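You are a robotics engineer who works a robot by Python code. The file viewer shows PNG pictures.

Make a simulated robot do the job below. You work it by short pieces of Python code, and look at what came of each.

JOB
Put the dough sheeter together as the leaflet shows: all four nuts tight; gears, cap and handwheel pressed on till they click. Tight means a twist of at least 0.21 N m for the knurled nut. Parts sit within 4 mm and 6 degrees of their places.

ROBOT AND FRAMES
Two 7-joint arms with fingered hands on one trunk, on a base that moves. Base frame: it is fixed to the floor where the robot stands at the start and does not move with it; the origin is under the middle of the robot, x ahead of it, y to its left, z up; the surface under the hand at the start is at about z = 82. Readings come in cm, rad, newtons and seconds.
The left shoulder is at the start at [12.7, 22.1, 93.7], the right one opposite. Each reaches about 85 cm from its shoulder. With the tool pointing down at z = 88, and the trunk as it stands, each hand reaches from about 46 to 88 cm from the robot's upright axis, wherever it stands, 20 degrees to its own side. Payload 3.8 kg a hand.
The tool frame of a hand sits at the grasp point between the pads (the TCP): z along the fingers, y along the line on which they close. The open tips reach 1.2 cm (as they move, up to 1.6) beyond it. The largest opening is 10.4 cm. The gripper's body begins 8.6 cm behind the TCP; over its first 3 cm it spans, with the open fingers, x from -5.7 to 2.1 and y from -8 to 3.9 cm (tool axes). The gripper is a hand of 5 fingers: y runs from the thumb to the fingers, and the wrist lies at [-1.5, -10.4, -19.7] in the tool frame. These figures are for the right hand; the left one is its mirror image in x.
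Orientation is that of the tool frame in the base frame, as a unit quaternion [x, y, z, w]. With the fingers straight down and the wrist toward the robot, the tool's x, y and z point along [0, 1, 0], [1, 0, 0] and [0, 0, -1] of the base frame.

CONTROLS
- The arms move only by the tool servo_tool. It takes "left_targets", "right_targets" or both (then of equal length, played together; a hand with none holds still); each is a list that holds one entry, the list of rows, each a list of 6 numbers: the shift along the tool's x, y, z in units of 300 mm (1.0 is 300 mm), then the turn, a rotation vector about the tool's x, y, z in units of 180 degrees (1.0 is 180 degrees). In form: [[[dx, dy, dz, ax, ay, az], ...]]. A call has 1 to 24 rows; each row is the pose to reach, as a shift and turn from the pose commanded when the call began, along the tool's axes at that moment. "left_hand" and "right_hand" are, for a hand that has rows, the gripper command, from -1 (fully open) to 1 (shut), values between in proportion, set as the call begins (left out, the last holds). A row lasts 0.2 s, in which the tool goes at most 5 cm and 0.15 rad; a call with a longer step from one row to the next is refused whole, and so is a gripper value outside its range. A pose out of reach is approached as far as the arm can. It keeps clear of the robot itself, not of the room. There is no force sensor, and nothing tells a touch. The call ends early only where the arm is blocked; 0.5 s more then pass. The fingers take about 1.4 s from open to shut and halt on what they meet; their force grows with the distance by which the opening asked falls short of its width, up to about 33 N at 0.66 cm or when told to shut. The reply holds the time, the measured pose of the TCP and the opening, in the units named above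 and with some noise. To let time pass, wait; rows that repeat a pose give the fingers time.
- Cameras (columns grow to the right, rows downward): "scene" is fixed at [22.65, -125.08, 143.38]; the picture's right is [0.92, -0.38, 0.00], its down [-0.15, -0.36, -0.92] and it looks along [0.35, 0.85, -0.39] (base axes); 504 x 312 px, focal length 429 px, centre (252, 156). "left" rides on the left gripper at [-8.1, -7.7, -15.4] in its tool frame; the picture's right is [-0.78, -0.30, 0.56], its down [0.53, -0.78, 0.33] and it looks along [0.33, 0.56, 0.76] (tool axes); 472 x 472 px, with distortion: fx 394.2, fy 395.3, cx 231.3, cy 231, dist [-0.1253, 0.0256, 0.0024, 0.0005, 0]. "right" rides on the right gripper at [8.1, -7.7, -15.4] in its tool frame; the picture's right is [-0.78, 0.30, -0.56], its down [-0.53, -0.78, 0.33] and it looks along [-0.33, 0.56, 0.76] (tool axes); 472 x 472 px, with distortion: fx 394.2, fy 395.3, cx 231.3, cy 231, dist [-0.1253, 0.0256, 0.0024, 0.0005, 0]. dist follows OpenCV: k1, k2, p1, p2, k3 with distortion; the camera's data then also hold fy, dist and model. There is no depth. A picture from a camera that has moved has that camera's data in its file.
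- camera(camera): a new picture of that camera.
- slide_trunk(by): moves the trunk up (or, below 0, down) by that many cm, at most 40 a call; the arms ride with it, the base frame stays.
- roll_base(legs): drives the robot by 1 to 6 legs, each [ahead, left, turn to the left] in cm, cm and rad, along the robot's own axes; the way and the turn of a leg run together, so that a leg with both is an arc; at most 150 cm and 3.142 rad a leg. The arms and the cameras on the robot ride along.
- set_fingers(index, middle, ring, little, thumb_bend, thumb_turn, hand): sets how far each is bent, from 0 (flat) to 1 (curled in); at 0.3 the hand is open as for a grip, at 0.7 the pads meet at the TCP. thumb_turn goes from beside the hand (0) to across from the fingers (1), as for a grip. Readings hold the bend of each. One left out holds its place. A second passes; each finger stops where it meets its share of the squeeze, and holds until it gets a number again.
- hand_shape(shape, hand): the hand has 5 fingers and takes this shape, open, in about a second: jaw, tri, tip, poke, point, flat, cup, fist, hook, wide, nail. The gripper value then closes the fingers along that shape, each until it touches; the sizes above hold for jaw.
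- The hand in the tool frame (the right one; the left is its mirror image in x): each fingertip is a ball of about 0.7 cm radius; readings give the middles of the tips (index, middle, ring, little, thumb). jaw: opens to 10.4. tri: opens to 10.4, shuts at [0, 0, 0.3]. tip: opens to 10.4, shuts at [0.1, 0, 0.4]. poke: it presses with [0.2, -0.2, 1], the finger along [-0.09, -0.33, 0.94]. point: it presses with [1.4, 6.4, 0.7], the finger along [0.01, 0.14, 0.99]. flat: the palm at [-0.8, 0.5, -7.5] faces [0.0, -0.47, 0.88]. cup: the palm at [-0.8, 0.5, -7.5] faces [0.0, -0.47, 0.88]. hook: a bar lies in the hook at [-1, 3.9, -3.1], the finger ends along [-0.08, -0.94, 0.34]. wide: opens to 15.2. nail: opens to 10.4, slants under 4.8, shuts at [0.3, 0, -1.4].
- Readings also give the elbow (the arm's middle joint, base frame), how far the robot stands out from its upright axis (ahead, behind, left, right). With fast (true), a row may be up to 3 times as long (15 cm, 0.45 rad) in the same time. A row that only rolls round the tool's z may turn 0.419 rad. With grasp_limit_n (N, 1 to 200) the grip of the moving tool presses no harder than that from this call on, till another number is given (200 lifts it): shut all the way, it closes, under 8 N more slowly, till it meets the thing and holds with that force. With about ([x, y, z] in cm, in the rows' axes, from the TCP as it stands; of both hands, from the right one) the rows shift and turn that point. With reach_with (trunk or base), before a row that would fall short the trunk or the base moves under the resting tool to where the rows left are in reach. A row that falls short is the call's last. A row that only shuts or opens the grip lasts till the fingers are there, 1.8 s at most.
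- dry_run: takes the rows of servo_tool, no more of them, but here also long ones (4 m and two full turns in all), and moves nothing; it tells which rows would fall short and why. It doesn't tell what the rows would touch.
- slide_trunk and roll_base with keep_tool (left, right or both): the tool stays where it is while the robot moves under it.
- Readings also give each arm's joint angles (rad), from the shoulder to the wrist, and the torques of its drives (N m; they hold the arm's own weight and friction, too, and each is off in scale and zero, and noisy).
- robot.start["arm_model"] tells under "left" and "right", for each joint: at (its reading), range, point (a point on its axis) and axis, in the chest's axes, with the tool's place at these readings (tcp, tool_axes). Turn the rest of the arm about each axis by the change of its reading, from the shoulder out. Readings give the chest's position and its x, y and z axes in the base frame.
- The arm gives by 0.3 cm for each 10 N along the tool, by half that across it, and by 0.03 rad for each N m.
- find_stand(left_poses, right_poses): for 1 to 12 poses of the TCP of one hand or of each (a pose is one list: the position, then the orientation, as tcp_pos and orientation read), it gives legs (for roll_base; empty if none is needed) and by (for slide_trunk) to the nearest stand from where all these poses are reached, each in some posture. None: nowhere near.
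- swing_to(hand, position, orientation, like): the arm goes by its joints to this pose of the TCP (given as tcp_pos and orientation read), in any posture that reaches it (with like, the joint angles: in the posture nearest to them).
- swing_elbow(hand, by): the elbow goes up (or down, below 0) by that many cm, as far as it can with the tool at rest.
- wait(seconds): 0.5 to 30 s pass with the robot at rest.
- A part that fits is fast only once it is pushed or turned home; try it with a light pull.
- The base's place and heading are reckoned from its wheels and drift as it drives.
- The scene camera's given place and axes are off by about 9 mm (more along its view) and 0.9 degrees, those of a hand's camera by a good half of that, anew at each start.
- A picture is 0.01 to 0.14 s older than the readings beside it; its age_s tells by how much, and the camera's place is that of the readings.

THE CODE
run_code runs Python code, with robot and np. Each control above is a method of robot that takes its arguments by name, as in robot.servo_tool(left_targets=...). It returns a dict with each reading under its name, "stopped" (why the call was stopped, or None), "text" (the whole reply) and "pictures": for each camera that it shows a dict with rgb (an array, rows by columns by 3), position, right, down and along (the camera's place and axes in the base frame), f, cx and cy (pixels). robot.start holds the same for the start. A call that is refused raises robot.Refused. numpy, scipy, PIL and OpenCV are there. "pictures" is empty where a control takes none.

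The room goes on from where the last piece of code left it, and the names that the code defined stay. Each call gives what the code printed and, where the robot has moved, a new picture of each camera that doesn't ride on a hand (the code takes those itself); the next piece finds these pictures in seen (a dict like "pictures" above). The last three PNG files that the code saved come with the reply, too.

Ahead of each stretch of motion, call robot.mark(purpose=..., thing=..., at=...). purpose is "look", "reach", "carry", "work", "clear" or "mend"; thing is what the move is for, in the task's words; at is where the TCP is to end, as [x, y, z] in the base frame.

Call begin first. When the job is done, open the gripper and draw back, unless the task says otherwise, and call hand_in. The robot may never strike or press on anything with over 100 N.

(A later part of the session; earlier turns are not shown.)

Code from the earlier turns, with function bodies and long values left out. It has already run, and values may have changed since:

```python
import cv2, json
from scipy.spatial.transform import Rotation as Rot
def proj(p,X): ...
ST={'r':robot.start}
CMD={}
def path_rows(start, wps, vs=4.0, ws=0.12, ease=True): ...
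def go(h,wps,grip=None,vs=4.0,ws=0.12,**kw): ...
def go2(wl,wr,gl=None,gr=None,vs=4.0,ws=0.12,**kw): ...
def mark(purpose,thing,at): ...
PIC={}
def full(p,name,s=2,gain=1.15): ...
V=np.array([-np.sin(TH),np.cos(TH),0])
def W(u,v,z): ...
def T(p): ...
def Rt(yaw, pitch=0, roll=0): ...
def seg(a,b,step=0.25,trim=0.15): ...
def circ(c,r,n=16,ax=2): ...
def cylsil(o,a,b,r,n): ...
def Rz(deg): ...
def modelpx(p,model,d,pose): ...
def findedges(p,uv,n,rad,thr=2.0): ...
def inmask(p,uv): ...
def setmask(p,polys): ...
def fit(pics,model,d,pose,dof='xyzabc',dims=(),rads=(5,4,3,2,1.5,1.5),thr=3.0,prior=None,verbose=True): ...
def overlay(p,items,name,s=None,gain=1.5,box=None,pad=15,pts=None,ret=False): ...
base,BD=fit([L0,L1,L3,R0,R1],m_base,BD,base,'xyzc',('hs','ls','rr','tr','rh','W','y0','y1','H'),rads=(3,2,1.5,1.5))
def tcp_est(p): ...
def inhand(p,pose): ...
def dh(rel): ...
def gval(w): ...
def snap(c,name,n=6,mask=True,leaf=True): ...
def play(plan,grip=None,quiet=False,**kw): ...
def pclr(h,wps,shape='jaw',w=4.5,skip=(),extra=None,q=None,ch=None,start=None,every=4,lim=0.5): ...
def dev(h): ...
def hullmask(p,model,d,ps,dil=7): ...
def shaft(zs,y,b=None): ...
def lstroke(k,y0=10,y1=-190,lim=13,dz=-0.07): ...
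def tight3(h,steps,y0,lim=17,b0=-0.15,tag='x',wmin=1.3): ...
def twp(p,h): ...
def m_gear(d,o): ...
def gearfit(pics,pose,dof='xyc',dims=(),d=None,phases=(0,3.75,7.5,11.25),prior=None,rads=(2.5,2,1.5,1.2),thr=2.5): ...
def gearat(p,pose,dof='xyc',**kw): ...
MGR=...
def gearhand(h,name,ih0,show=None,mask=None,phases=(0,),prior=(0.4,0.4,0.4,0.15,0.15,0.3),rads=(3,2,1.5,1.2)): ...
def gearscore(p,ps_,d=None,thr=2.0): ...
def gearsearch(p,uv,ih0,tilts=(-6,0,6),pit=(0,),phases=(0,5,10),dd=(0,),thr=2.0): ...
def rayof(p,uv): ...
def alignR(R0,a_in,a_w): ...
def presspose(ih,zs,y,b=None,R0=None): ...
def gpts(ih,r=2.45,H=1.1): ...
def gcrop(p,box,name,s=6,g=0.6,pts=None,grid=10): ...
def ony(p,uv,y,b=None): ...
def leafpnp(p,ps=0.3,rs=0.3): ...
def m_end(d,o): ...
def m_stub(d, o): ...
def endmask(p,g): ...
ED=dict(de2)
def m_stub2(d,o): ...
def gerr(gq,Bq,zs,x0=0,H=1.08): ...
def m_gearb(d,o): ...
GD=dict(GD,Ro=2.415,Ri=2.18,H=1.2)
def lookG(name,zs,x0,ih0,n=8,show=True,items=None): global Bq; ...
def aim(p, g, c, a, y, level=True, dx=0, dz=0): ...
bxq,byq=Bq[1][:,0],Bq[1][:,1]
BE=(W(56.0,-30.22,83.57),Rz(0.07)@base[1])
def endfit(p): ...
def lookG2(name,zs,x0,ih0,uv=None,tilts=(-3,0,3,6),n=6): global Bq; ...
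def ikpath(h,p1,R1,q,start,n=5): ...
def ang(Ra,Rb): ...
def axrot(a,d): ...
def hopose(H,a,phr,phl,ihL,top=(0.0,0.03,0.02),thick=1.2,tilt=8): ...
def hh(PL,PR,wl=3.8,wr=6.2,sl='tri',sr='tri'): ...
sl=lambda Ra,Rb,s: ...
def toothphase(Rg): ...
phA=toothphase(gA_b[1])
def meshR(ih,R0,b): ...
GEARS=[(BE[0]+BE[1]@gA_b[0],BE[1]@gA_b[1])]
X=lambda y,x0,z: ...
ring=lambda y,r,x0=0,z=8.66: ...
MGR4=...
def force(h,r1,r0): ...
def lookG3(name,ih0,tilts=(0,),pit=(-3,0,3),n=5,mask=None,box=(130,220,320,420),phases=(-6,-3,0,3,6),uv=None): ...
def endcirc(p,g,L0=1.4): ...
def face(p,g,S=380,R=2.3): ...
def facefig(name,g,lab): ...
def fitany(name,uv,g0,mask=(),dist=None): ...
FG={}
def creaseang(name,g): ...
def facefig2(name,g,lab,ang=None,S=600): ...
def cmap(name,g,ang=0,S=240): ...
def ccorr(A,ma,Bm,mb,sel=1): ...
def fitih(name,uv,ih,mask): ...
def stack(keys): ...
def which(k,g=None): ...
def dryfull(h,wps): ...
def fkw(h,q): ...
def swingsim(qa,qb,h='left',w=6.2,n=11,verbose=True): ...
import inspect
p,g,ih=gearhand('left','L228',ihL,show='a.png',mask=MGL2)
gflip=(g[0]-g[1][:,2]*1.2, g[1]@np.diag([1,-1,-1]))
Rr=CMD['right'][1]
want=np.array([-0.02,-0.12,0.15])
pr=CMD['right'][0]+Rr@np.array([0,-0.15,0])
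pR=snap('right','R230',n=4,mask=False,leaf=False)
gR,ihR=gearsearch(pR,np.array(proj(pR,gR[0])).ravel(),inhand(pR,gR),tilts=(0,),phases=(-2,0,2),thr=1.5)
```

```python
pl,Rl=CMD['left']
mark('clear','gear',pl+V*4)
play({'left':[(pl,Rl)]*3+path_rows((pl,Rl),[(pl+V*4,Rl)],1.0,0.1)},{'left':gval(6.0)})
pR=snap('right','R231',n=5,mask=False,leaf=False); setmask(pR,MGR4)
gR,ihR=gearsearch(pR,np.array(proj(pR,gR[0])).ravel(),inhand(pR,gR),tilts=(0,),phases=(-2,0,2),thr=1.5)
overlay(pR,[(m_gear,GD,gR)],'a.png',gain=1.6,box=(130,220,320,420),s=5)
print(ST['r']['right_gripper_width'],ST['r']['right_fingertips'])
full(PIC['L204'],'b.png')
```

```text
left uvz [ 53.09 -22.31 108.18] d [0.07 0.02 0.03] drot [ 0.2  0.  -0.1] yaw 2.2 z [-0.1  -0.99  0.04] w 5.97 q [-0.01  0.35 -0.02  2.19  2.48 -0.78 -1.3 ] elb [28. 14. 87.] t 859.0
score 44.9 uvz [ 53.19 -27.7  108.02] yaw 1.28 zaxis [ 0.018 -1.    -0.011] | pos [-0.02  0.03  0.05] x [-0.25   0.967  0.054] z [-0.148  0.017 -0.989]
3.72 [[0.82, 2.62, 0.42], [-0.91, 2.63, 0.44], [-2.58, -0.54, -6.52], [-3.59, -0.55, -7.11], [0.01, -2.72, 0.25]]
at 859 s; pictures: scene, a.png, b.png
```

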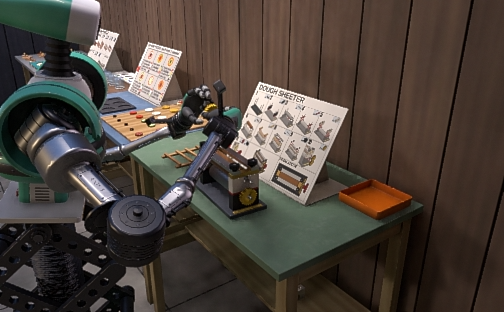

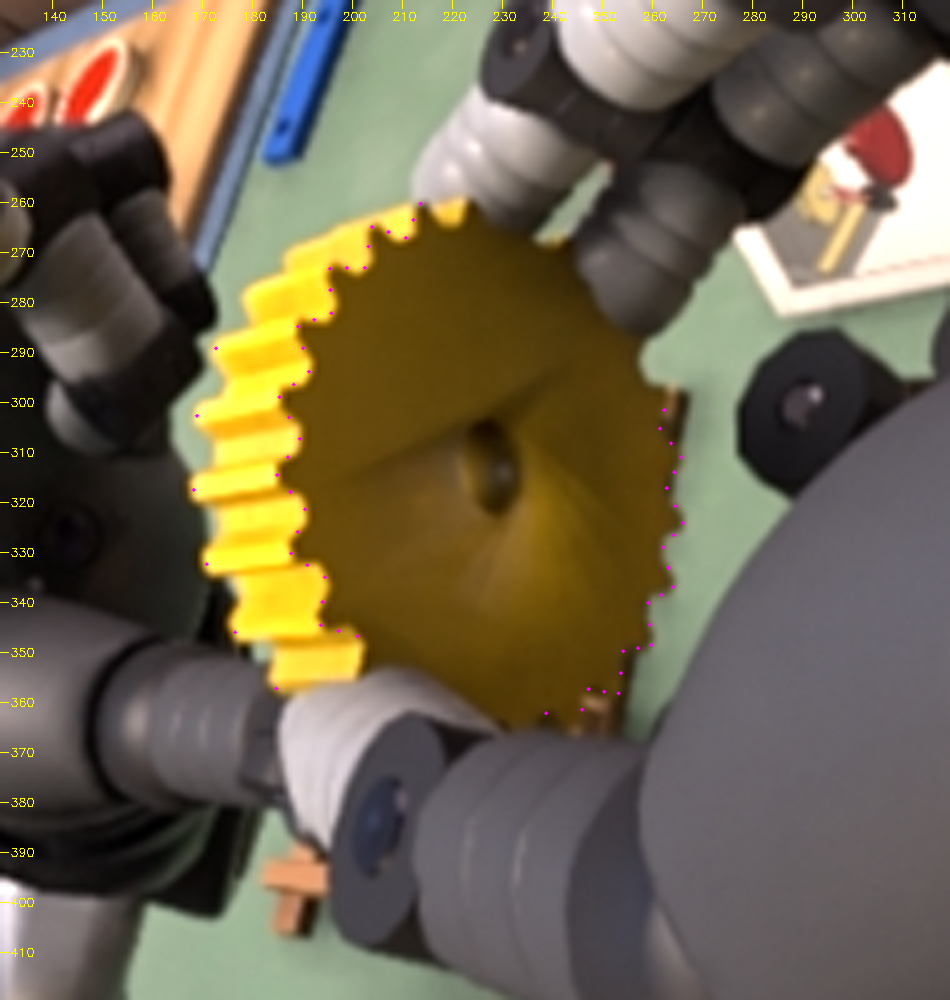

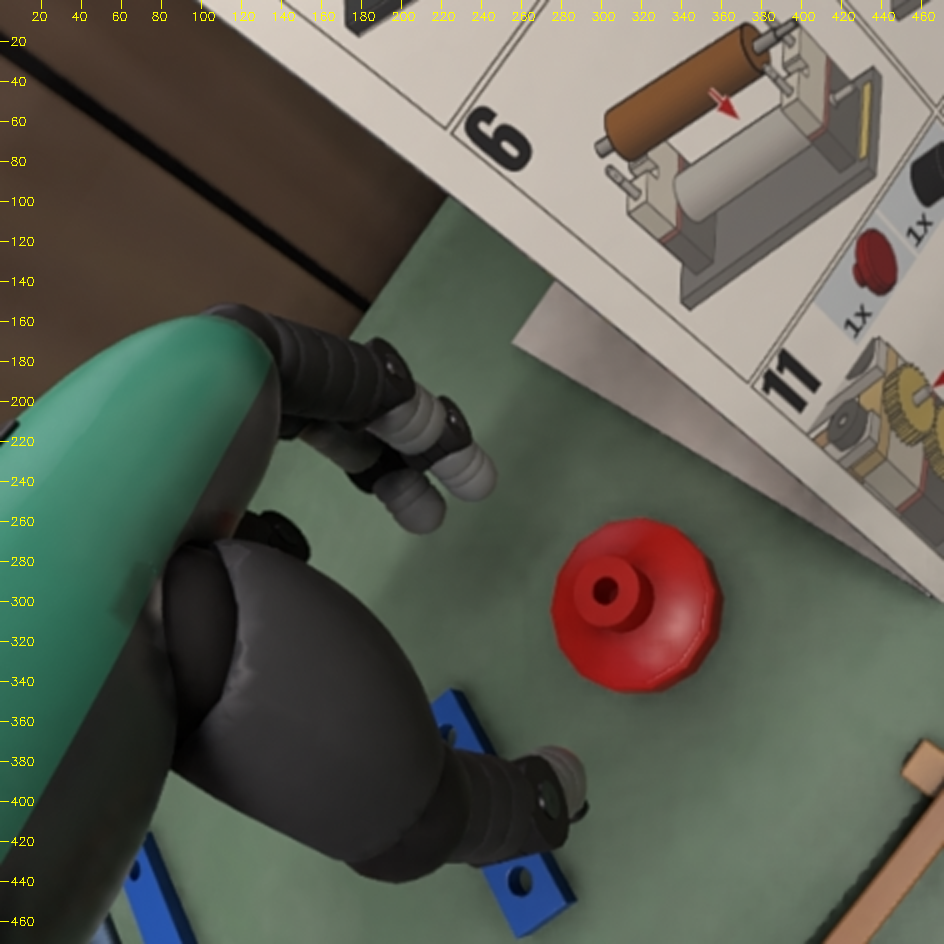

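```python
ihB=ihR
RU=meshR(ihB,Rt(-6.25,0,81),BE)
def atshaft(zs,y,R,ih,b=None): return shaft(zs,y,b or BE)-R@ih[0],R
PU=atshaft(8.66,-16.3,RU,ihB)
wr=[(W(53.5,-42,107),sl(Rr,RU,0.3)),(W(54,-48.5,99),sl(Rr,RU,0.8)),(PU[0]-byq*1.5,RU),PU]
wl=[(W(60,-12,108),sl(Rl,Rt(-25),0.3)),(W(70,0,103),sl(Rl,Rt(-25),0.8)),(W(77,1,92),Rt(-25))]
dryfull('right',wr); dryfull('left',wl)
pclr('right',wr,shape='tri',w=3.7,extra=gpts(ihB),every=4)
pclr('left',wl,shape='tri',w=6,every=5)
```

```text
turn 2.725675141959698 2.5509205105448984 2.5509205105448984
6 every row is in reach
right 
8 every row is in reach
left 
[ 53.3 -29.5 108. ] [(6.4, 'nRB', 'palm'), (6.5, 'nRF', 'palm'), (6.6, 'rods', 'palm')] e 0.000 jm 0.40
[ 53.4 -36.7 107.4] [(6.0, 'nRB', 'curled'), (6.0, 'nRF', 'curled'), (6.3, 'rods', 'curled')] e 0.000 jm 0.50
[ 53.6 -43.1 105.7] [(6.5, 'nRF', 'part'), (6.8, 'rods', 'part'), (6.9, 'nRB', 'part')] e 0.000 jm 0.50
[ 53.9 -47.4 100.3] [(5.5, 'nRB', 'part'), (5.5, 'nRF', 'part'), (5.7, 'wood', 'part')] e 0.000 jm 0.44
[ 54.  -48.1  93.9] [(3.1, 'wood', 'part'), (4.7, 'steel', 'part'), (4.8, 'gA', 'part')] e 0.000 jm 0.43
[ 54.2 -46.5  92.3] [(2.3, 'wood', 'tip'), (2.4, 'steel', 'part'), (3.0, 'gA', 'part')] e 0.000 jm 0.45
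q [ 0.47  0.96 -0.52  1.65  2.41 -0.81  0.01]
[ 54.  -20.9 108.1] [(6.8, 'nLF', 'thumb'), (7.0, 'rods', 'tip'), (8.2, 'barF', 'thumb')] e 0.000 jm 0.30
[ 59.  -13.5 108. ] [(9.8, 'nLF', 'tip'), (10.0, 'nLB', 'tip'), (10.5, 'rods', 'tip')] e 0.000 jm 0.22
[ 63.3  -8.  106.3] [(14.1, 'nLB', 'tip'), (14.9, 'nLF', 'tip'), (15.0, 'barB', 'tip')] e 0.000 jm 0.25
[ 67.5  -3.  104.2] [(10.6, 'leaflet', 'tip'), (14.0, 'wedge', 'tip'), (18.6, 'nLB', 'tip')] e 0.000 jm 0.31
[72.   0.3 99.9] [(5.8, 'leaflet', 'tip'), (12.4, 'wedge', 'tip'), (14.7, 'wheel', 'tip')] e 0.000 jm 0.24
[77.  1. 92.] [(3.8, 'leaflet', 'finger'), (6.3, 'wheel', 'tip'), (8.8, 'table', 'tip')] e 0.000 jm 0.13
q [-1.03  1.76  1.07  1.8   1.35 -0.84  0.45]
at 859 s; pictures: scene
```

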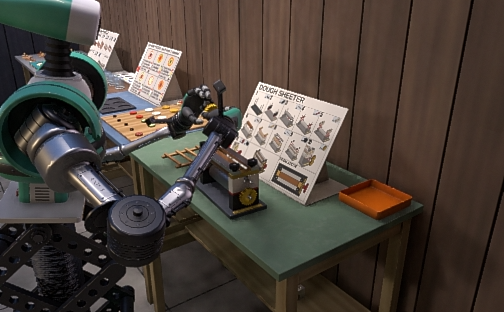

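```python
mark('carry','gear',PU[0])
go2(wl,wr,vs=2.6,ws=0.11)
p,g,ih,c,a=lookG3('R232',ihB)
full(p,'b.png',gain=1.5)
```

```text
left uvz [77.05  1.   92.04] d [ 0.05 -0.    0.04] drot [0.3 0.1 0. ] yaw -25.0 z [ 0.  0. -1.] w 5.97 q [-0.85  1.79  0.86  1.81  1.38 -0.8   0.46] elb [ 43.  27. 117.] t 863.6
right uvz [ 54.21 -46.46  92.3 ] d [0.   0.   0.04] drot [-0.2  0.2  0.1] yaw -7.1 z [ 0.11  0.98 -0.15] w 3.73 q [ 0.47  0.96 -0.51  1.65  2.41 -0.81  0.01] elb [  9. -62.  98.] t 863.6
score 45.6 uvz [ 54.22 -46.48  92.08] yaw -6.62 zaxis [-0.112 -0.994  0.01 ] | pos [-0.    0.   -0.01] x [-0.246  0.968  0.045] z [-0.142  0.01  -0.99 ]
w 3.73 dev [0.   0.   0.04] [[0.82, 2.62, 0.42], [-0.91, 2.63, 0.44]] [0.01, -2.72, 0.25] F [-3.7 -1.4  1.6]
outer [-1.6000e-02 -1.6361e+01 -1.4500e-01] inner [-1.0000e-02 -1.5161e+01 -1.5700e-01] axis [-0.005 -1.     0.01 ]
phase 2.5
at 864 s; pictures: scene, a.png, b.png
```

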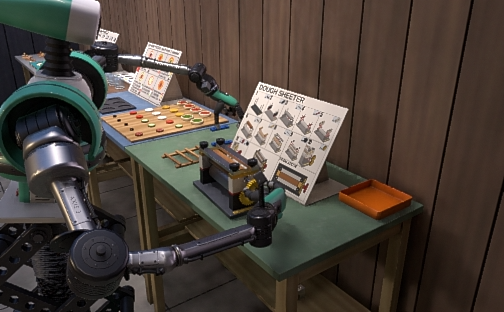

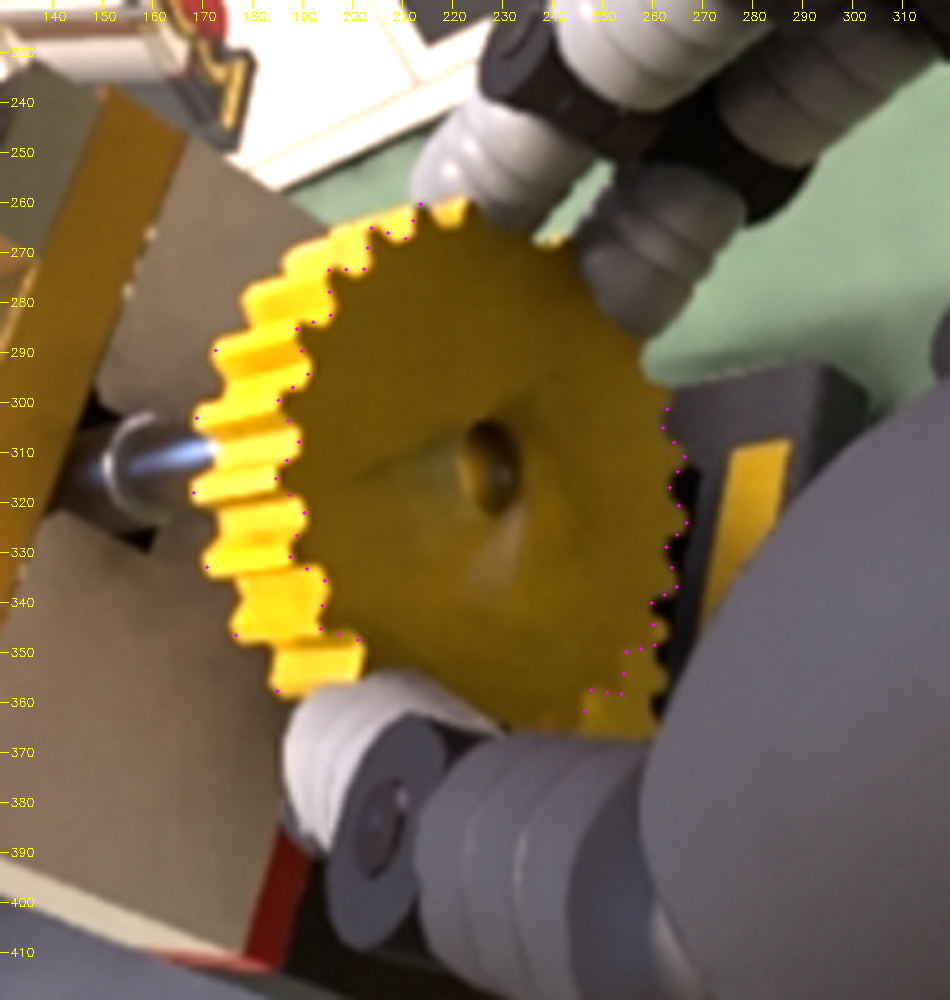

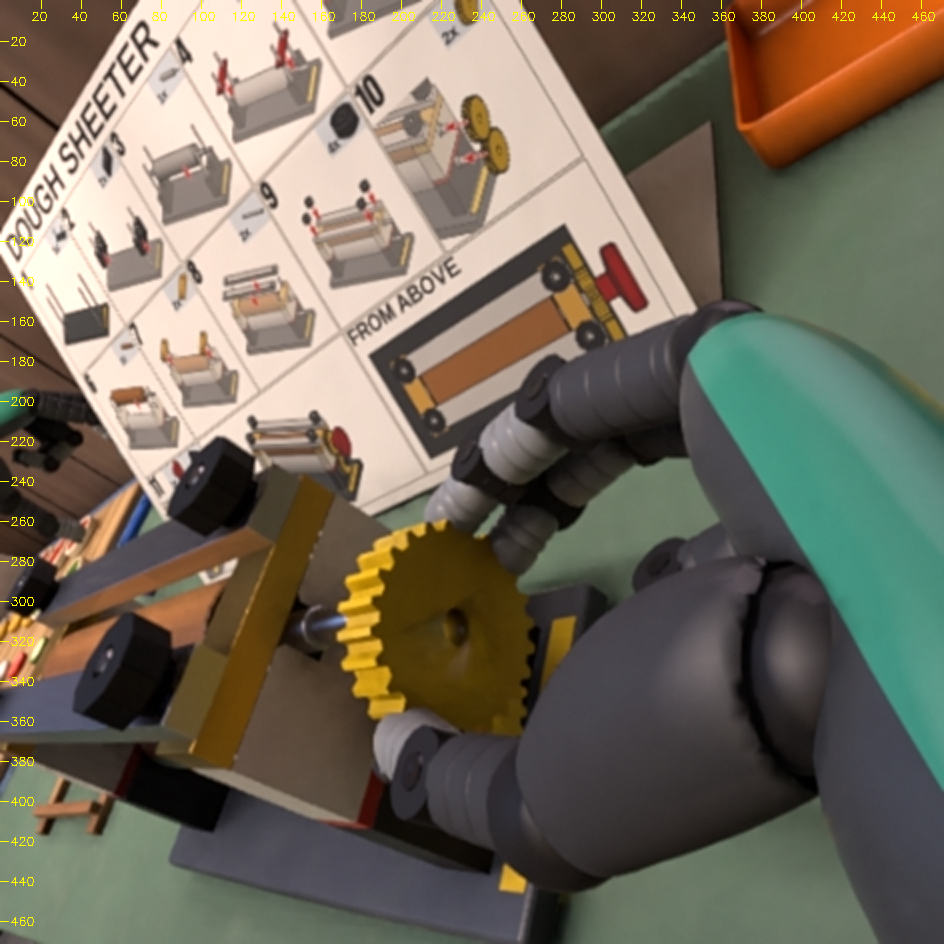

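```python
print(ED)
setmask(p,[])
overlay(p,[(m_end,ED,BE)],'a.png',gain=1.8,box=(70,220,320,460),s=4)
```

```text
{'L': 8.36, 'z1': np.float64(4.838763726436825), 'z2': np.float64(5.37871546220198), 'z3': np.float64(9.484833588700788), 'z4': np.float64(10.633024536533794)}
at 864 s; pictures: a.png
```

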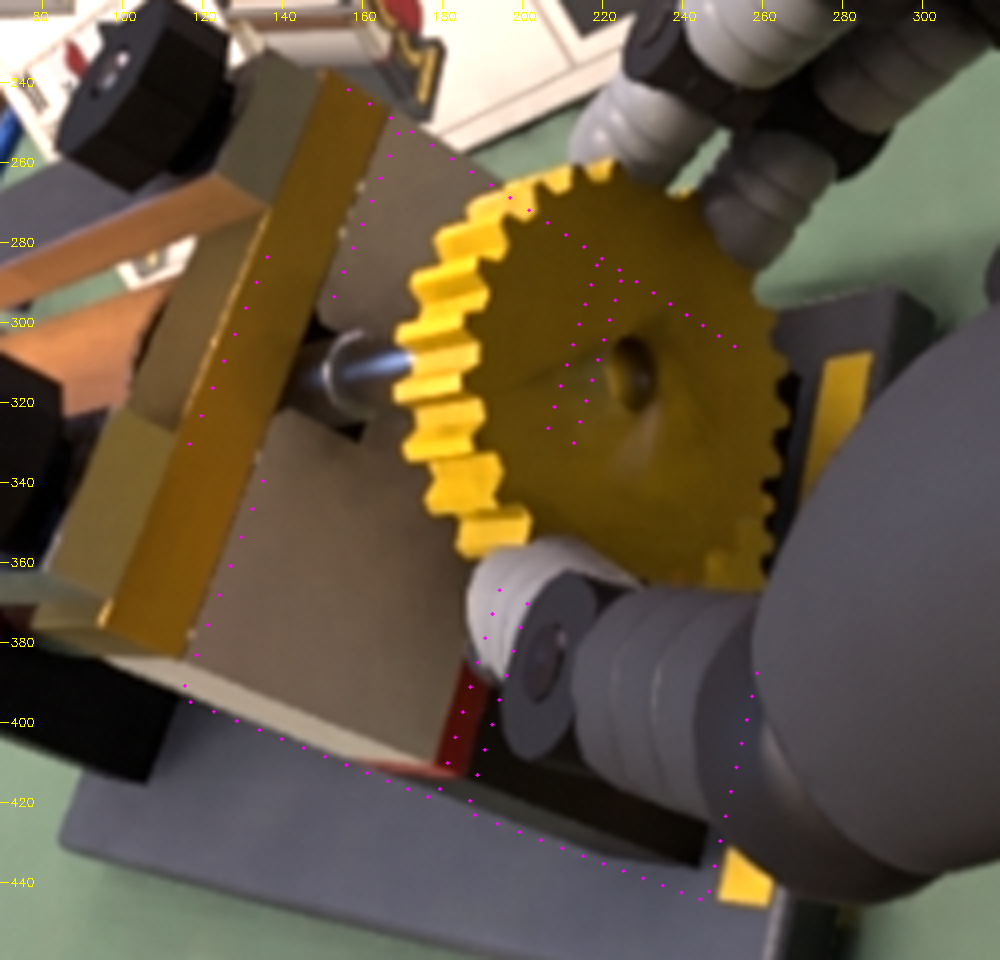

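```python
endmask(p,g)
res=[]
for dx in (-0.3,0,0.3,0.6):
  for dy in (-0.4,0,0.4,0.8):
    for dz in (-0.2,0.1):
        b,_=fit([p],m_end,ED,(BE[0]+BE[1]@np.array([dx,dy,dz]),BE[1]),'xyzc',(),rads=(4,3,2,1.5),thr=1.5,prior=(0.5,0.5,0.3,0.002,0.002,0.01),verbose=False)
        uv,n,vis=modelpx(p,m_end,ED,b); off,ok,g_=findedges(p,uv,n,1.5,1.5); ok&=vis&~inmask(p,uv); sc=(np.exp(-off[ok]**2/0.15)*np.clip(g_[ok]/8,0,1)).sum()
        res.append((sc,b))
res.sort(key=lambda x:-x[0])
for sc,b in res[:8]: print(round(sc,1),(BE[1].T@(b[0]-BE[0])).round(2),np.degrees(Rot.from_matrix(BE[1].T@b[1]).as_rotvec()).round(2), (BE[1].T@(shaft(8.66,-13.5,b)-shaft(8.66,-13.5,BE))).round(2))
b=res[0][1]
setmask(p,[]); overlay(p,[(m_end,ED,b)],'a.png',gain=1.8,box=(70,220,320,460),s=4)
print([k for k in PIC if k.startswith('R2')])
```

```text
33.1 [0.17 0.34 0.03] [0.  0.  1.4] [0.5  0.35 0.03]
32.9 [0.17 0.35 0.03] [0.  0.  1.4] [0.5  0.35 0.03]
32.7 [0.17 0.34 0.03] [0.   0.   1.41] [0.5  0.35 0.03]
32.7 [0.17 0.34 0.03] [0.   0.   1.39] [0.5  0.35 0.03]
32.7 [0.17 0.34 0.03] [0.   0.   1.42] [0.5  0.35 0.03]
32.6 [0.17 0.35 0.03] [0.   0.   1.39] [0.5  0.35 0.03]
32.6 [0.17 0.35 0.03] [0.   0.   1.39] [0.5  0.35 0.03]
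30.9 [-0.16  0.27  0.06] [0.   0.   1.34] [0.16 0.28 0.06]
['R2', 'R200', 'R201', 'R202', 'R203', 'R204', 'R205', 'R206', 'R207', 'R208', 'R209', 'R210', 'R211', 'R212', 'R213', 'R214', 'R215', 'R216', 'R217', 'R218', 'R219', 'R221', 'R228', 'R229', 'R230', 'R231', 'R232']
at 864 s; pictures: a.png
```

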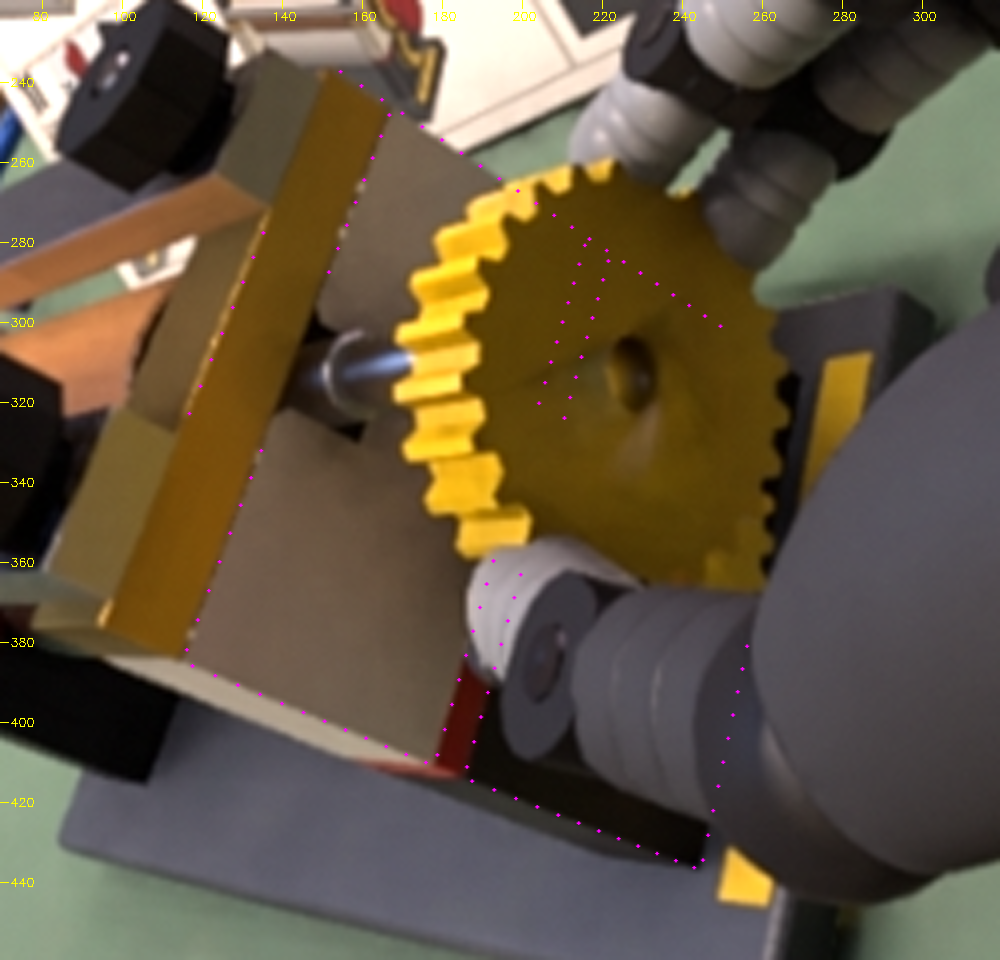

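```python
def yelmask(p,dil=5):
    im=np.asarray(p['rgb'],np.float32); hsv=cv2.cvtColor(np.clip(im,0,255).astype(np.uint8),cv2.COLOR_RGB2HSV)
    return hsv
def endsearch(p,b0,gs=(),mask=None,span=1,verbose=True):
    setmask(p,mask or MGR4)
    for gg in gs: p['mask']=p['mask']|hullmask(p,m_gear,GD,gg,4)
    res=[]
    for dx in np.array((-0.25,0.1,0.45))*span:
      for dy in np.array((-0.2,0.15,0.5))*span:
        b,_=fit([p],m_end,ED,(b0[0]+b0[1]@np.array([dx,dy,0]),b0[1]),'xyzc',(),rads=(4,3,2,1.5),thr=1.5,prior=(0.5,0.5,0.3,0.002,0.002,0.01),verbose=False)
        uv,n,vis=modelpx(p,m_end,ED,b); off,ok,g_=findedges(p,uv,n,1.5,1.5); ok&=vis&~inmask(p,uv); sc=(np.exp(-off[ok]**2/0.15)*np.clip(g_[ok]/8,0,1)).sum()
        res.append((sc,b))
    res.sort(key=lambda x:-x[0]); sc,b=res[0]
    if verbose: print('score',round(sc,1),'d0',(BE[1].T@(b[0]-BE[0])).round(2),'yaw',np.degrees(Rot.from_matrix(BE[1].T@b[1]).as_rotvec())[2].round(2),'dstub',(BE[1].T@(shaft(8.66,-12,b)-shaft(8.66,-12,BE))).round(2))
    return b
for k in ['R203','R205','R207','R209','R210','R211','R212','R213','R214','R215','R216','R217','R218','R219','R221']:
    q=PIC[k]; t,R=tcp_est(q); print(k,'t',q['rd'].get('t'),(BE[1].T@(t-BE[0])).round(2),end=' ')
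    try: endsearch(q,BE,gs=[(t+R@ihB[0],R@ihB[1])])
    except Exception as e: print('ERR',e)
```

```text
R203 t 797.9 [-2.88  2.36 24.63] score 0.0 d0 [-0.25 -0.2   0.  ] yaw 0.0 dstub [-0.25 -0.2   0.  ]
R205 t 803.1 [  0.15 -15.16   8.44] score 34.7 d0 [0.02 0.03 0.05] yaw 0.07 dstub [0.03 0.03 0.05]
R207 t 804.9 [  0.2  -14.16   8.5 ] score 28.7 d0 [ 0.25  0.07 -0.02] yaw -1.01 dstub [ 0.04  0.08 -0.02]
R209 t 808.1 [  0.39 -11.93   8.64] score 11.1 d0 [-0.12 -0.07  0.13] yaw 0.03 dstub [-0.11 -0.07  0.13]
R210 t 809.2 [  0.15 -12.72   8.63] score 13.9 d0 [-0.21 -0.53  0.29] yaw -0.18 dstub [-0.25 -0.53  0.29]
R211 t 810.6 [  0.14 -12.76   8.69] score 15.3 d0 [-0.06  0.17 -0.09] yaw -0.6 dstub [-0.18  0.17 -0.09]
R212 t 812.8 [  0.09 -13.     8.56] score 16.0 d0 [-0.21  0.36 -0.27] yaw 0.29 dstub [-0.14  0.36 -0.27]
R213 t 814.3 [  0.07 -12.05   8.71] score 9.9 d0 [-0.17 -0.16  0.35] yaw 0.84 dstub [ 0.   -0.16  0.35]
R214 t 815.5 [  0.11 -12.82   8.71] score 19.0 d0 [0.18 0.06 0.07] yaw -0.78 dstub [0.01 0.07 0.07]
R215 t 816.6 [  0.18 -15.58   8.66] score 34.5 d0 [-0.   -0.13  0.12] yaw 0.3 dstub [ 0.06 -0.13  0.12]
R216 t 817.9 [  0.19 -14.15   8.56] score 31.5 d0 [-0.04 -0.03  0.02] yaw 0.01 dstub [-0.04 -0.03  0.02]
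R217 t 819.6 [  0.22 -12.05   8.38] score 15.1 d0 [ 0.21 -0.34  0.11] yaw -2.61 dstub [-0.34 -0.33  0.11]
R218 t 820.5 [  0.06 -11.6    8.24] score 12.6 d0 [-0.29 -0.27  0.32] yaw -0.16 dstub [-0.33 -0.27  0.32]
R219 t 825.2 [  0.12 -12.12   8.45] score 17.6 d0 [-0.16 -0.12  0.22] yaw 0.71 dstub [-0.01 -0.12  0.22]
R221 t 830.7 [  9.78 -12.33   5.45] score 34.7 d0 [0.31 0.45 0.07] yaw 0.78 dstub [0.47 0.45 0.07]
at 864 s; pictures: none, as the robot has not moved
```

```python
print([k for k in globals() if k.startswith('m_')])
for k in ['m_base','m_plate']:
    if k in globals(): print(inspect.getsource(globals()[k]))
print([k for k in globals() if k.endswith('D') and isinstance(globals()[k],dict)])
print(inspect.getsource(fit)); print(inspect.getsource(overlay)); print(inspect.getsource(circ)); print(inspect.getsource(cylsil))
full(PIC['R221'],'b.png',gain=1.5)
```

```text
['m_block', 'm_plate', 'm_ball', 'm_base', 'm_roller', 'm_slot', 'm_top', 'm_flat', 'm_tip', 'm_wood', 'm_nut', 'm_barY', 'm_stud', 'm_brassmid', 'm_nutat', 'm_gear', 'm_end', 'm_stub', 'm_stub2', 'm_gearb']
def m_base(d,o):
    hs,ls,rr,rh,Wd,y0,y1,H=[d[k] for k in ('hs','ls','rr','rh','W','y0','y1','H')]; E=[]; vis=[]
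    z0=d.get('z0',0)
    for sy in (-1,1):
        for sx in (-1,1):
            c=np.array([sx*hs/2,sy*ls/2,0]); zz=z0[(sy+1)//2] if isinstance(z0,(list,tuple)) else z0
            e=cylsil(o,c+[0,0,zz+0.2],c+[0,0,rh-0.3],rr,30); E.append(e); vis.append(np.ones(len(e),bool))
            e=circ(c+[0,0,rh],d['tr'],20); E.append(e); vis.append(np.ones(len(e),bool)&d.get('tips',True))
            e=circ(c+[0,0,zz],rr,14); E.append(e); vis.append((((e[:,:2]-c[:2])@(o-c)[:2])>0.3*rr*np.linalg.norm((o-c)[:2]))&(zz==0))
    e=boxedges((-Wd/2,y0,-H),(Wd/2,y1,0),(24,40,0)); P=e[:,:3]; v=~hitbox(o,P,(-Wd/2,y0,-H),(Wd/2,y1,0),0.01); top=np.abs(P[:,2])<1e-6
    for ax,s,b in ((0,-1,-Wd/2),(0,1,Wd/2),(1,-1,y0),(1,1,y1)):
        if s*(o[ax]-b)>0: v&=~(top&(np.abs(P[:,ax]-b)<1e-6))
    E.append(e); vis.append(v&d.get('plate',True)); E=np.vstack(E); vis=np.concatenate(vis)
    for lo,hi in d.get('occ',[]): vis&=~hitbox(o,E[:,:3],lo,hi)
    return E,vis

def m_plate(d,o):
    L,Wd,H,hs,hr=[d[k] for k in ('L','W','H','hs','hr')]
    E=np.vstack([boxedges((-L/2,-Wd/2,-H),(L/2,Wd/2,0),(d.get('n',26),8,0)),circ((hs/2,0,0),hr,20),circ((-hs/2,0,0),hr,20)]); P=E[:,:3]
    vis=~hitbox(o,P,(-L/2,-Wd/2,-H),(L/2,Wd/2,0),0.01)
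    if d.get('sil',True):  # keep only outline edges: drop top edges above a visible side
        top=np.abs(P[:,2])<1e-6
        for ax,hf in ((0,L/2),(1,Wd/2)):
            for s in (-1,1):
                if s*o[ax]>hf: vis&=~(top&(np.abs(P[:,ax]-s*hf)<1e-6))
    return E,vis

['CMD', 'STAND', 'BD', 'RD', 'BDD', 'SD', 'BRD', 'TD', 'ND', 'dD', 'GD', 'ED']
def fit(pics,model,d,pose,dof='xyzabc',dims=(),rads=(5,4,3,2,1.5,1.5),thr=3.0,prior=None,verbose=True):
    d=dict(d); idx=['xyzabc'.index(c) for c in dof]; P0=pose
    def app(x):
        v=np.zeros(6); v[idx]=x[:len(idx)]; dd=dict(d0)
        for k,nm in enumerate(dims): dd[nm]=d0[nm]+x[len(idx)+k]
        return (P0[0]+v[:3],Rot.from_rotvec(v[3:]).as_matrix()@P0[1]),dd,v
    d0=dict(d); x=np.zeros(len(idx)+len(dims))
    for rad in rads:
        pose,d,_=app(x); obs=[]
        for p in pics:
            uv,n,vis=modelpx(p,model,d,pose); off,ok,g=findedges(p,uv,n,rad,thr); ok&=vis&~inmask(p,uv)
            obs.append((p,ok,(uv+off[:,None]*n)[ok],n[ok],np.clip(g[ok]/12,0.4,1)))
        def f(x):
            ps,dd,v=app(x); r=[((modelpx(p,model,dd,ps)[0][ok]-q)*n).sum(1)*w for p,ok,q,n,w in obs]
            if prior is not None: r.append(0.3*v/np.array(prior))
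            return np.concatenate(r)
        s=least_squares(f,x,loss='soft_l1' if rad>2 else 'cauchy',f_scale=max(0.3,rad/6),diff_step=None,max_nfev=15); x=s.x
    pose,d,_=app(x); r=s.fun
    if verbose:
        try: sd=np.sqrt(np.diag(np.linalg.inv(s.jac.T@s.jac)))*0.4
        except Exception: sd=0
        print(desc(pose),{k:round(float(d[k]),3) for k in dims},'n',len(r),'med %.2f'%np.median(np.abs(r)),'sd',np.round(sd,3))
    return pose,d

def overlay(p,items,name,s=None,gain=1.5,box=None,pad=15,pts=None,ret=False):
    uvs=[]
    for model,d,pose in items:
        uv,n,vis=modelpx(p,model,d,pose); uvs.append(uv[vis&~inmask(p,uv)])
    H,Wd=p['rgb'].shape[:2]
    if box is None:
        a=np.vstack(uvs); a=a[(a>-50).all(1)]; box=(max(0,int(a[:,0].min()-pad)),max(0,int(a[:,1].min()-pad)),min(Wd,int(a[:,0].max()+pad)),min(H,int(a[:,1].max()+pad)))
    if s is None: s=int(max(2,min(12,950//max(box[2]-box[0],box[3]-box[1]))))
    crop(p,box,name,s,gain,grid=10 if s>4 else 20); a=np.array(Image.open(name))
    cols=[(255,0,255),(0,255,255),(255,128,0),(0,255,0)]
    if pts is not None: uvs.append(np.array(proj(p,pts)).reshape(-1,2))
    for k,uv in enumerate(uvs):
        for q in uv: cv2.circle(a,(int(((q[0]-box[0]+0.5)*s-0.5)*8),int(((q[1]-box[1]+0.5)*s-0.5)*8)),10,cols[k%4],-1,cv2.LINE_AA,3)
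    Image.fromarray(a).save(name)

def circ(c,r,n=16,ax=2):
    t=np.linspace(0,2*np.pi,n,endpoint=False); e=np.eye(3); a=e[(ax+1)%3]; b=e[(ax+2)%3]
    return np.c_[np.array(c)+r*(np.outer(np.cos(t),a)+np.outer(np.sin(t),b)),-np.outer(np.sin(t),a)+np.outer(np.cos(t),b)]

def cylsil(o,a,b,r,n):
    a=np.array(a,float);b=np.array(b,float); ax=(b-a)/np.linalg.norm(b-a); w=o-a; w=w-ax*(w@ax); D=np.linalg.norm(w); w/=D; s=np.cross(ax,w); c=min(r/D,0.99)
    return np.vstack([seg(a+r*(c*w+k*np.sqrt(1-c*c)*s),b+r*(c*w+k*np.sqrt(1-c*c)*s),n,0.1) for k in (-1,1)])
at 864 s; pictures: b.png
```

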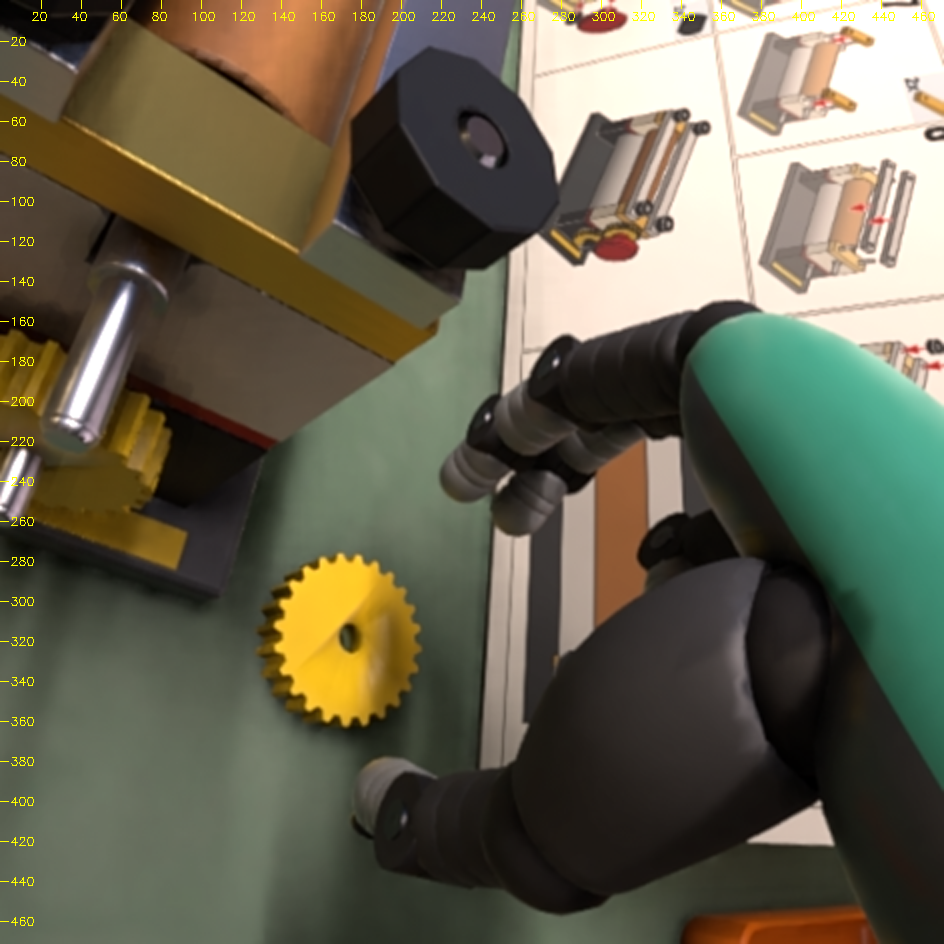

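```python
print(BD)
def m_all(d,o):
    E1,v1=m_end(d,o)
    Wd,y0,y1,H=d['W'],d['y0'],d['y1'],BD['H']
    E=[E1]; vis=[v1]
    def add(e): E.append(e); vis.append(np.ones(len(e),bool))
    add(seg((-Wd/2,y0,-H),(-Wd/2,-3,-H),14)); add(seg((-Wd/2,y0,0),(-Wd/2,-3,0),14))
    add(seg((Wd/2,y0,0),(Wd/2,y0+2.2,0),6)); add(seg((2.5,y0,0),(Wd/2,y0,0),6)); add(seg((-Wd/2,y0,0),(-4.0,y0,0),4))
    e=cylsil(o,(d['sx'],-11.1,8.66),(d['sx'],-12.0,8.66),0.39,5); add(e)
    return np.vstack(E),np.concatenate(vis)
AD=dict(ED,W=BD['W'],y0=BD['y0'],y1=BD['y1'],sx=0.0)
q=PIC['R215']; setmask(q,[]); overlay(q,[(m_all,AD,BE)],'a.png',gain=1.8,box=(70,220,320,470),s=4)
setmask(p,[]); overlay(p,[(m_all,AD,b)],'b.png',gain=1.8,box=(70,220,320,470),s=4)
```

```text
{'hs': 5.6, 'ls': 19.0, 'rr': 0.395, 'tr': 0.29, 'rh': 13.42, 'W': 11.92, 'y0': -12.48, 'y1': 12.48, 'H': 1.3}
at 864 s; pictures: a.png, b.png
```

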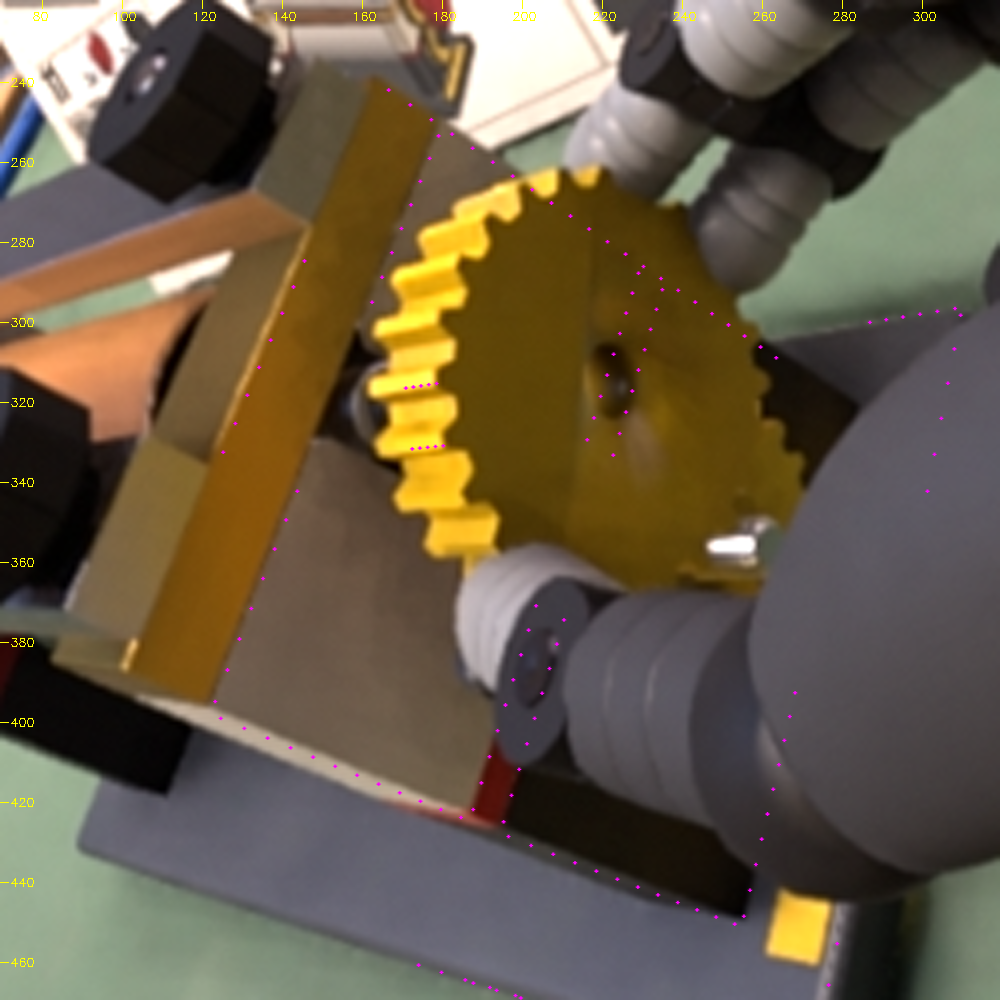

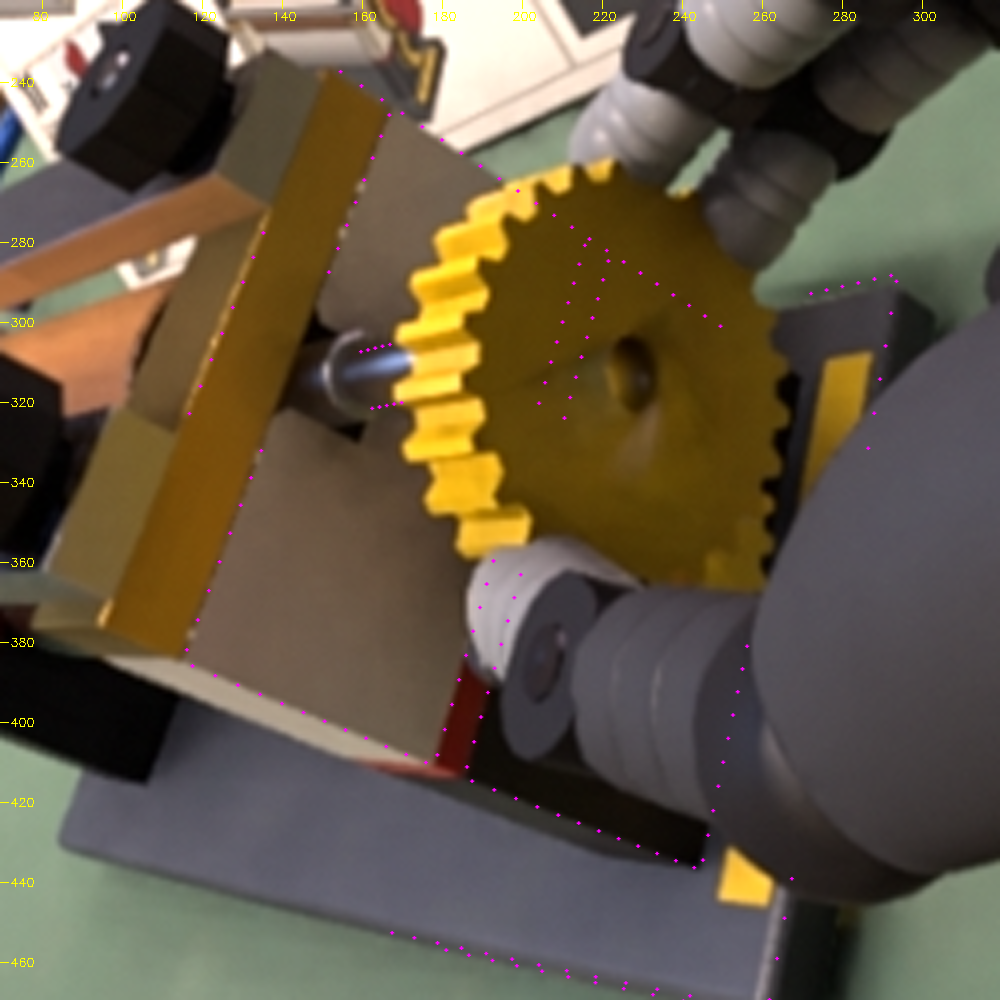

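```python
def m_all(d,o):
    E1,v1=m_end(d,o)
    Wd,y0=d['W'],d['y0']
    E=[E1]; vis=[v1]
    def add(e): E.append(e); vis.append(np.ones(len(e),bool))
    add(seg((-Wd/2,y0,0),(-Wd/2,8,0),30))
    add(seg((Wd/2,y0,0),(Wd/2,y0+2.2,0),6)); add(seg((2.5,y0,0),(Wd/2,y0,0),6)); add(seg((-Wd/2,y0,0),(-4.0,y0,0),4))
    return np.vstack(E),np.concatenate(vis)
def allfit(p,b0,gs=(),mask=None,prior=(0.5,0.5,0.3,0.003,0.003,0.01),dof='xyzabc'):
    setmask(p,mask or MGR4)
    for gg in gs: p['mask']=p['mask']|hullmask(p,m_gear,GD,gg,4)
    b,_=fit([p],m_all,AD,b0,dof,(),rads=(3,2,1.5,1.5),thr=1.5,prior=prior,verbose=False)
    uv,n,vis=modelpx(p,m_all,AD,b); off,ok,g_=findedges(p,uv,n,1.5,1.5); ok&=vis&~inmask(p,uv); sc=(np.exp(-off[ok]**2/0.15)*np.clip(g_[ok]/8,0,1)).sum()
    print('score %.0f of %d'%(sc,(vis&~inmask(p,uv)).sum()),'rot',np.degrees(Rot.from_matrix(BE0[1].T@b[1]).as_rotvec()).round(2),'dstub',(BE0[1].T@(shaft(8.66,-13,b)-shaft(8.66,-13,BE0))).round(2))
    return b
BE0=BE
for k in ['R205','R215','R216']:
    q=PIC[k]; t,R=tcp_est(q); allfit(q,BE0,gs=[(t+R@ihB[0],R@ihB[1])])
b2=allfit(p,b,gs=[g])
gerr(g,b2,8.66,0,1.2)
overlay(p,[(m_all,AD,b2)],'b.png',gain=1.8,box=(70,220,320,470),s=4)
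b3=allfit(PIC['R221'],b,mask=MGR)
```

```text
score 47 of 78 rot [0.07 0.26 0.41] dstub [0.04 0.   0.06]
score 49 of 79 rot [-0.07  0.16  0.33] dstub [ 0.07 -0.13  0.12]
score 48 of 74 rot [-0.29  0.01 -0.07] dstub [-0.04 -0.01  0.01]
score 42 of 78 rot [-0.13  0.11  1.5 ] dstub [0.49 0.32 0.05]
outer [ -0.599 -16.666  -0.2  ] inner [ -0.562 -15.467  -0.21 ] axis [-0.031 -0.999  0.008]
score 42 of 162 rot [-0.11 -0.37  0.97] dstub [ 0.53  0.51 -0.04]
at 864 s; pictures: b.png
```

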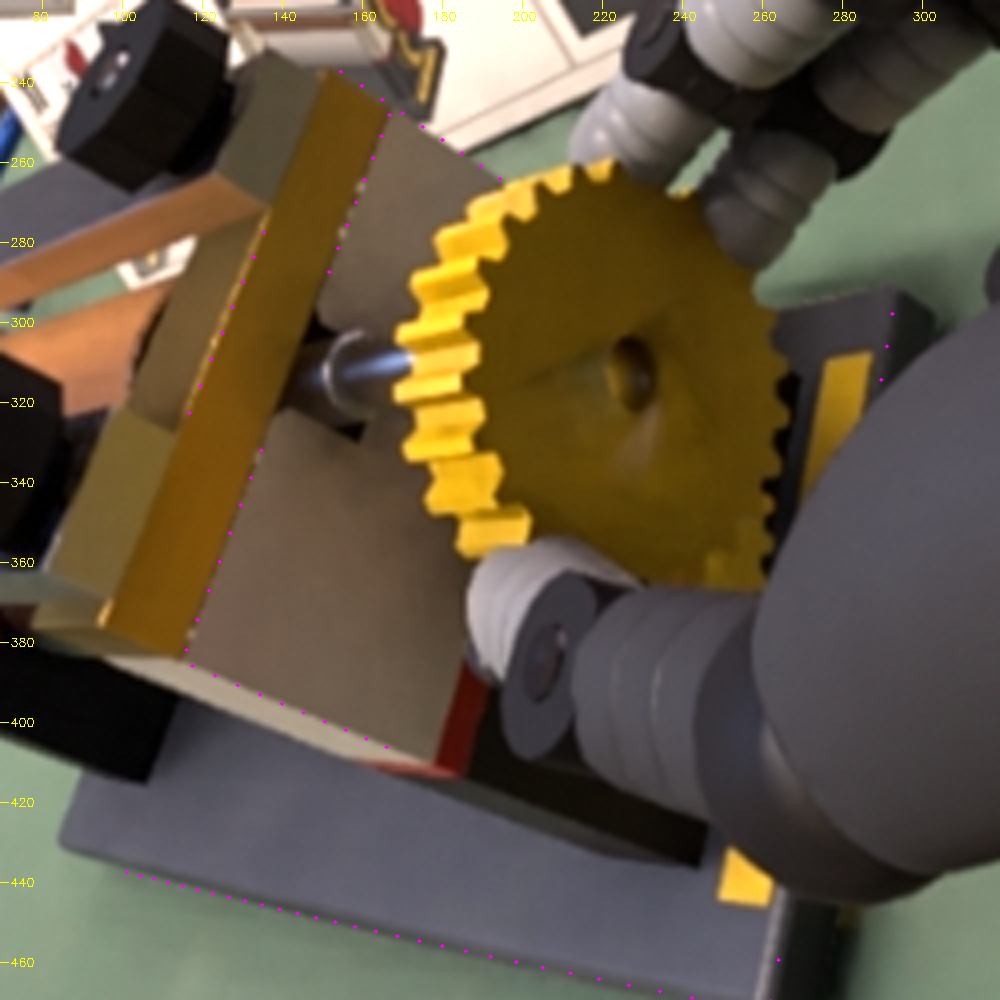

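```python
Rn=BE0[1]@Rz(1.2); pn=shaft(8.66,-13,BE0)+BE0[1]@np.array([0.49,0.38,0.0])-Rn@np.array([0,-13,8.66])
BE=(pn,Rn); Bq=BE; bxq=Rn[:,0]; byq=Rn[:,1]
print(T(BE[0]),phA,len(GEARS))
gA0=GEARS[0]; gA=(BE[0]+BE[1]@BE0[1].T@(gA0[0]-BE0[0]),BE[1]@BE0[1].T@gA0[1])
gerr(gA,BE,4.01,0,1.2)
q=PIC['R221']; setmask(q,[]); 
best=[]
for ph in np.arange(-7.5,7.5,1.5):
    gg=(gA[0],gA[1]@Rz(ph)); ps_,_=fit([q],m_gear,GD,gg,'xyzc',(),(2,1.5,1.2),1.2,prior=(0.15,0.15,0.1,0.01,0.01,0.02),verbose=False); best.append((gearscore(q,ps_),ph,ps_))
best.sort(key=lambda x:-x[0])
for s_,ph,ps_ in best[:4]: print(round(s_,1),ph,toothphase(BE[1].T@ps_[1]).round(1),end=' '); gerr(ps_,BE,4.01,0,1.2)
overlay(q,[(m_gear,GD,best[0][2])],'a.png',gain=2.2,box=(0,130,130,290),s=6)
```

```text
[ 56.25708407 -29.86848401  83.57      ] 4.949079489455102 1
outer [-3.9000e-02 -1.2242e+01  8.0000e-03] inner [-4.6000e-02 -1.1042e+01  9.0000e-03] axis [ 0.006 -1.    -0.001]
34.5 0.0 4.9 outer [ -0.038 -12.31    0.055] inner [ -0.032 -11.11    0.056] axis [-0.005 -1.    -0.001]
31.5 -1.5 6.4 outer [ -0.059 -12.336   0.112] inner [ -0.064 -11.136   0.113] axis [ 0.005 -1.    -0.001]
22.0 -3.0 7.9 outer [  0.055 -12.185  -0.311] inner [  0.038 -10.985  -0.31 ] axis [ 0.014 -1.    -0.001]
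20.1 -4.5 9.4 outer [ -0.081 -12.341   0.248] inner [ -0.083 -11.141   0.25 ] axis [ 0.002 -1.    -0.001]
at 864 s; pictures: a.png
```

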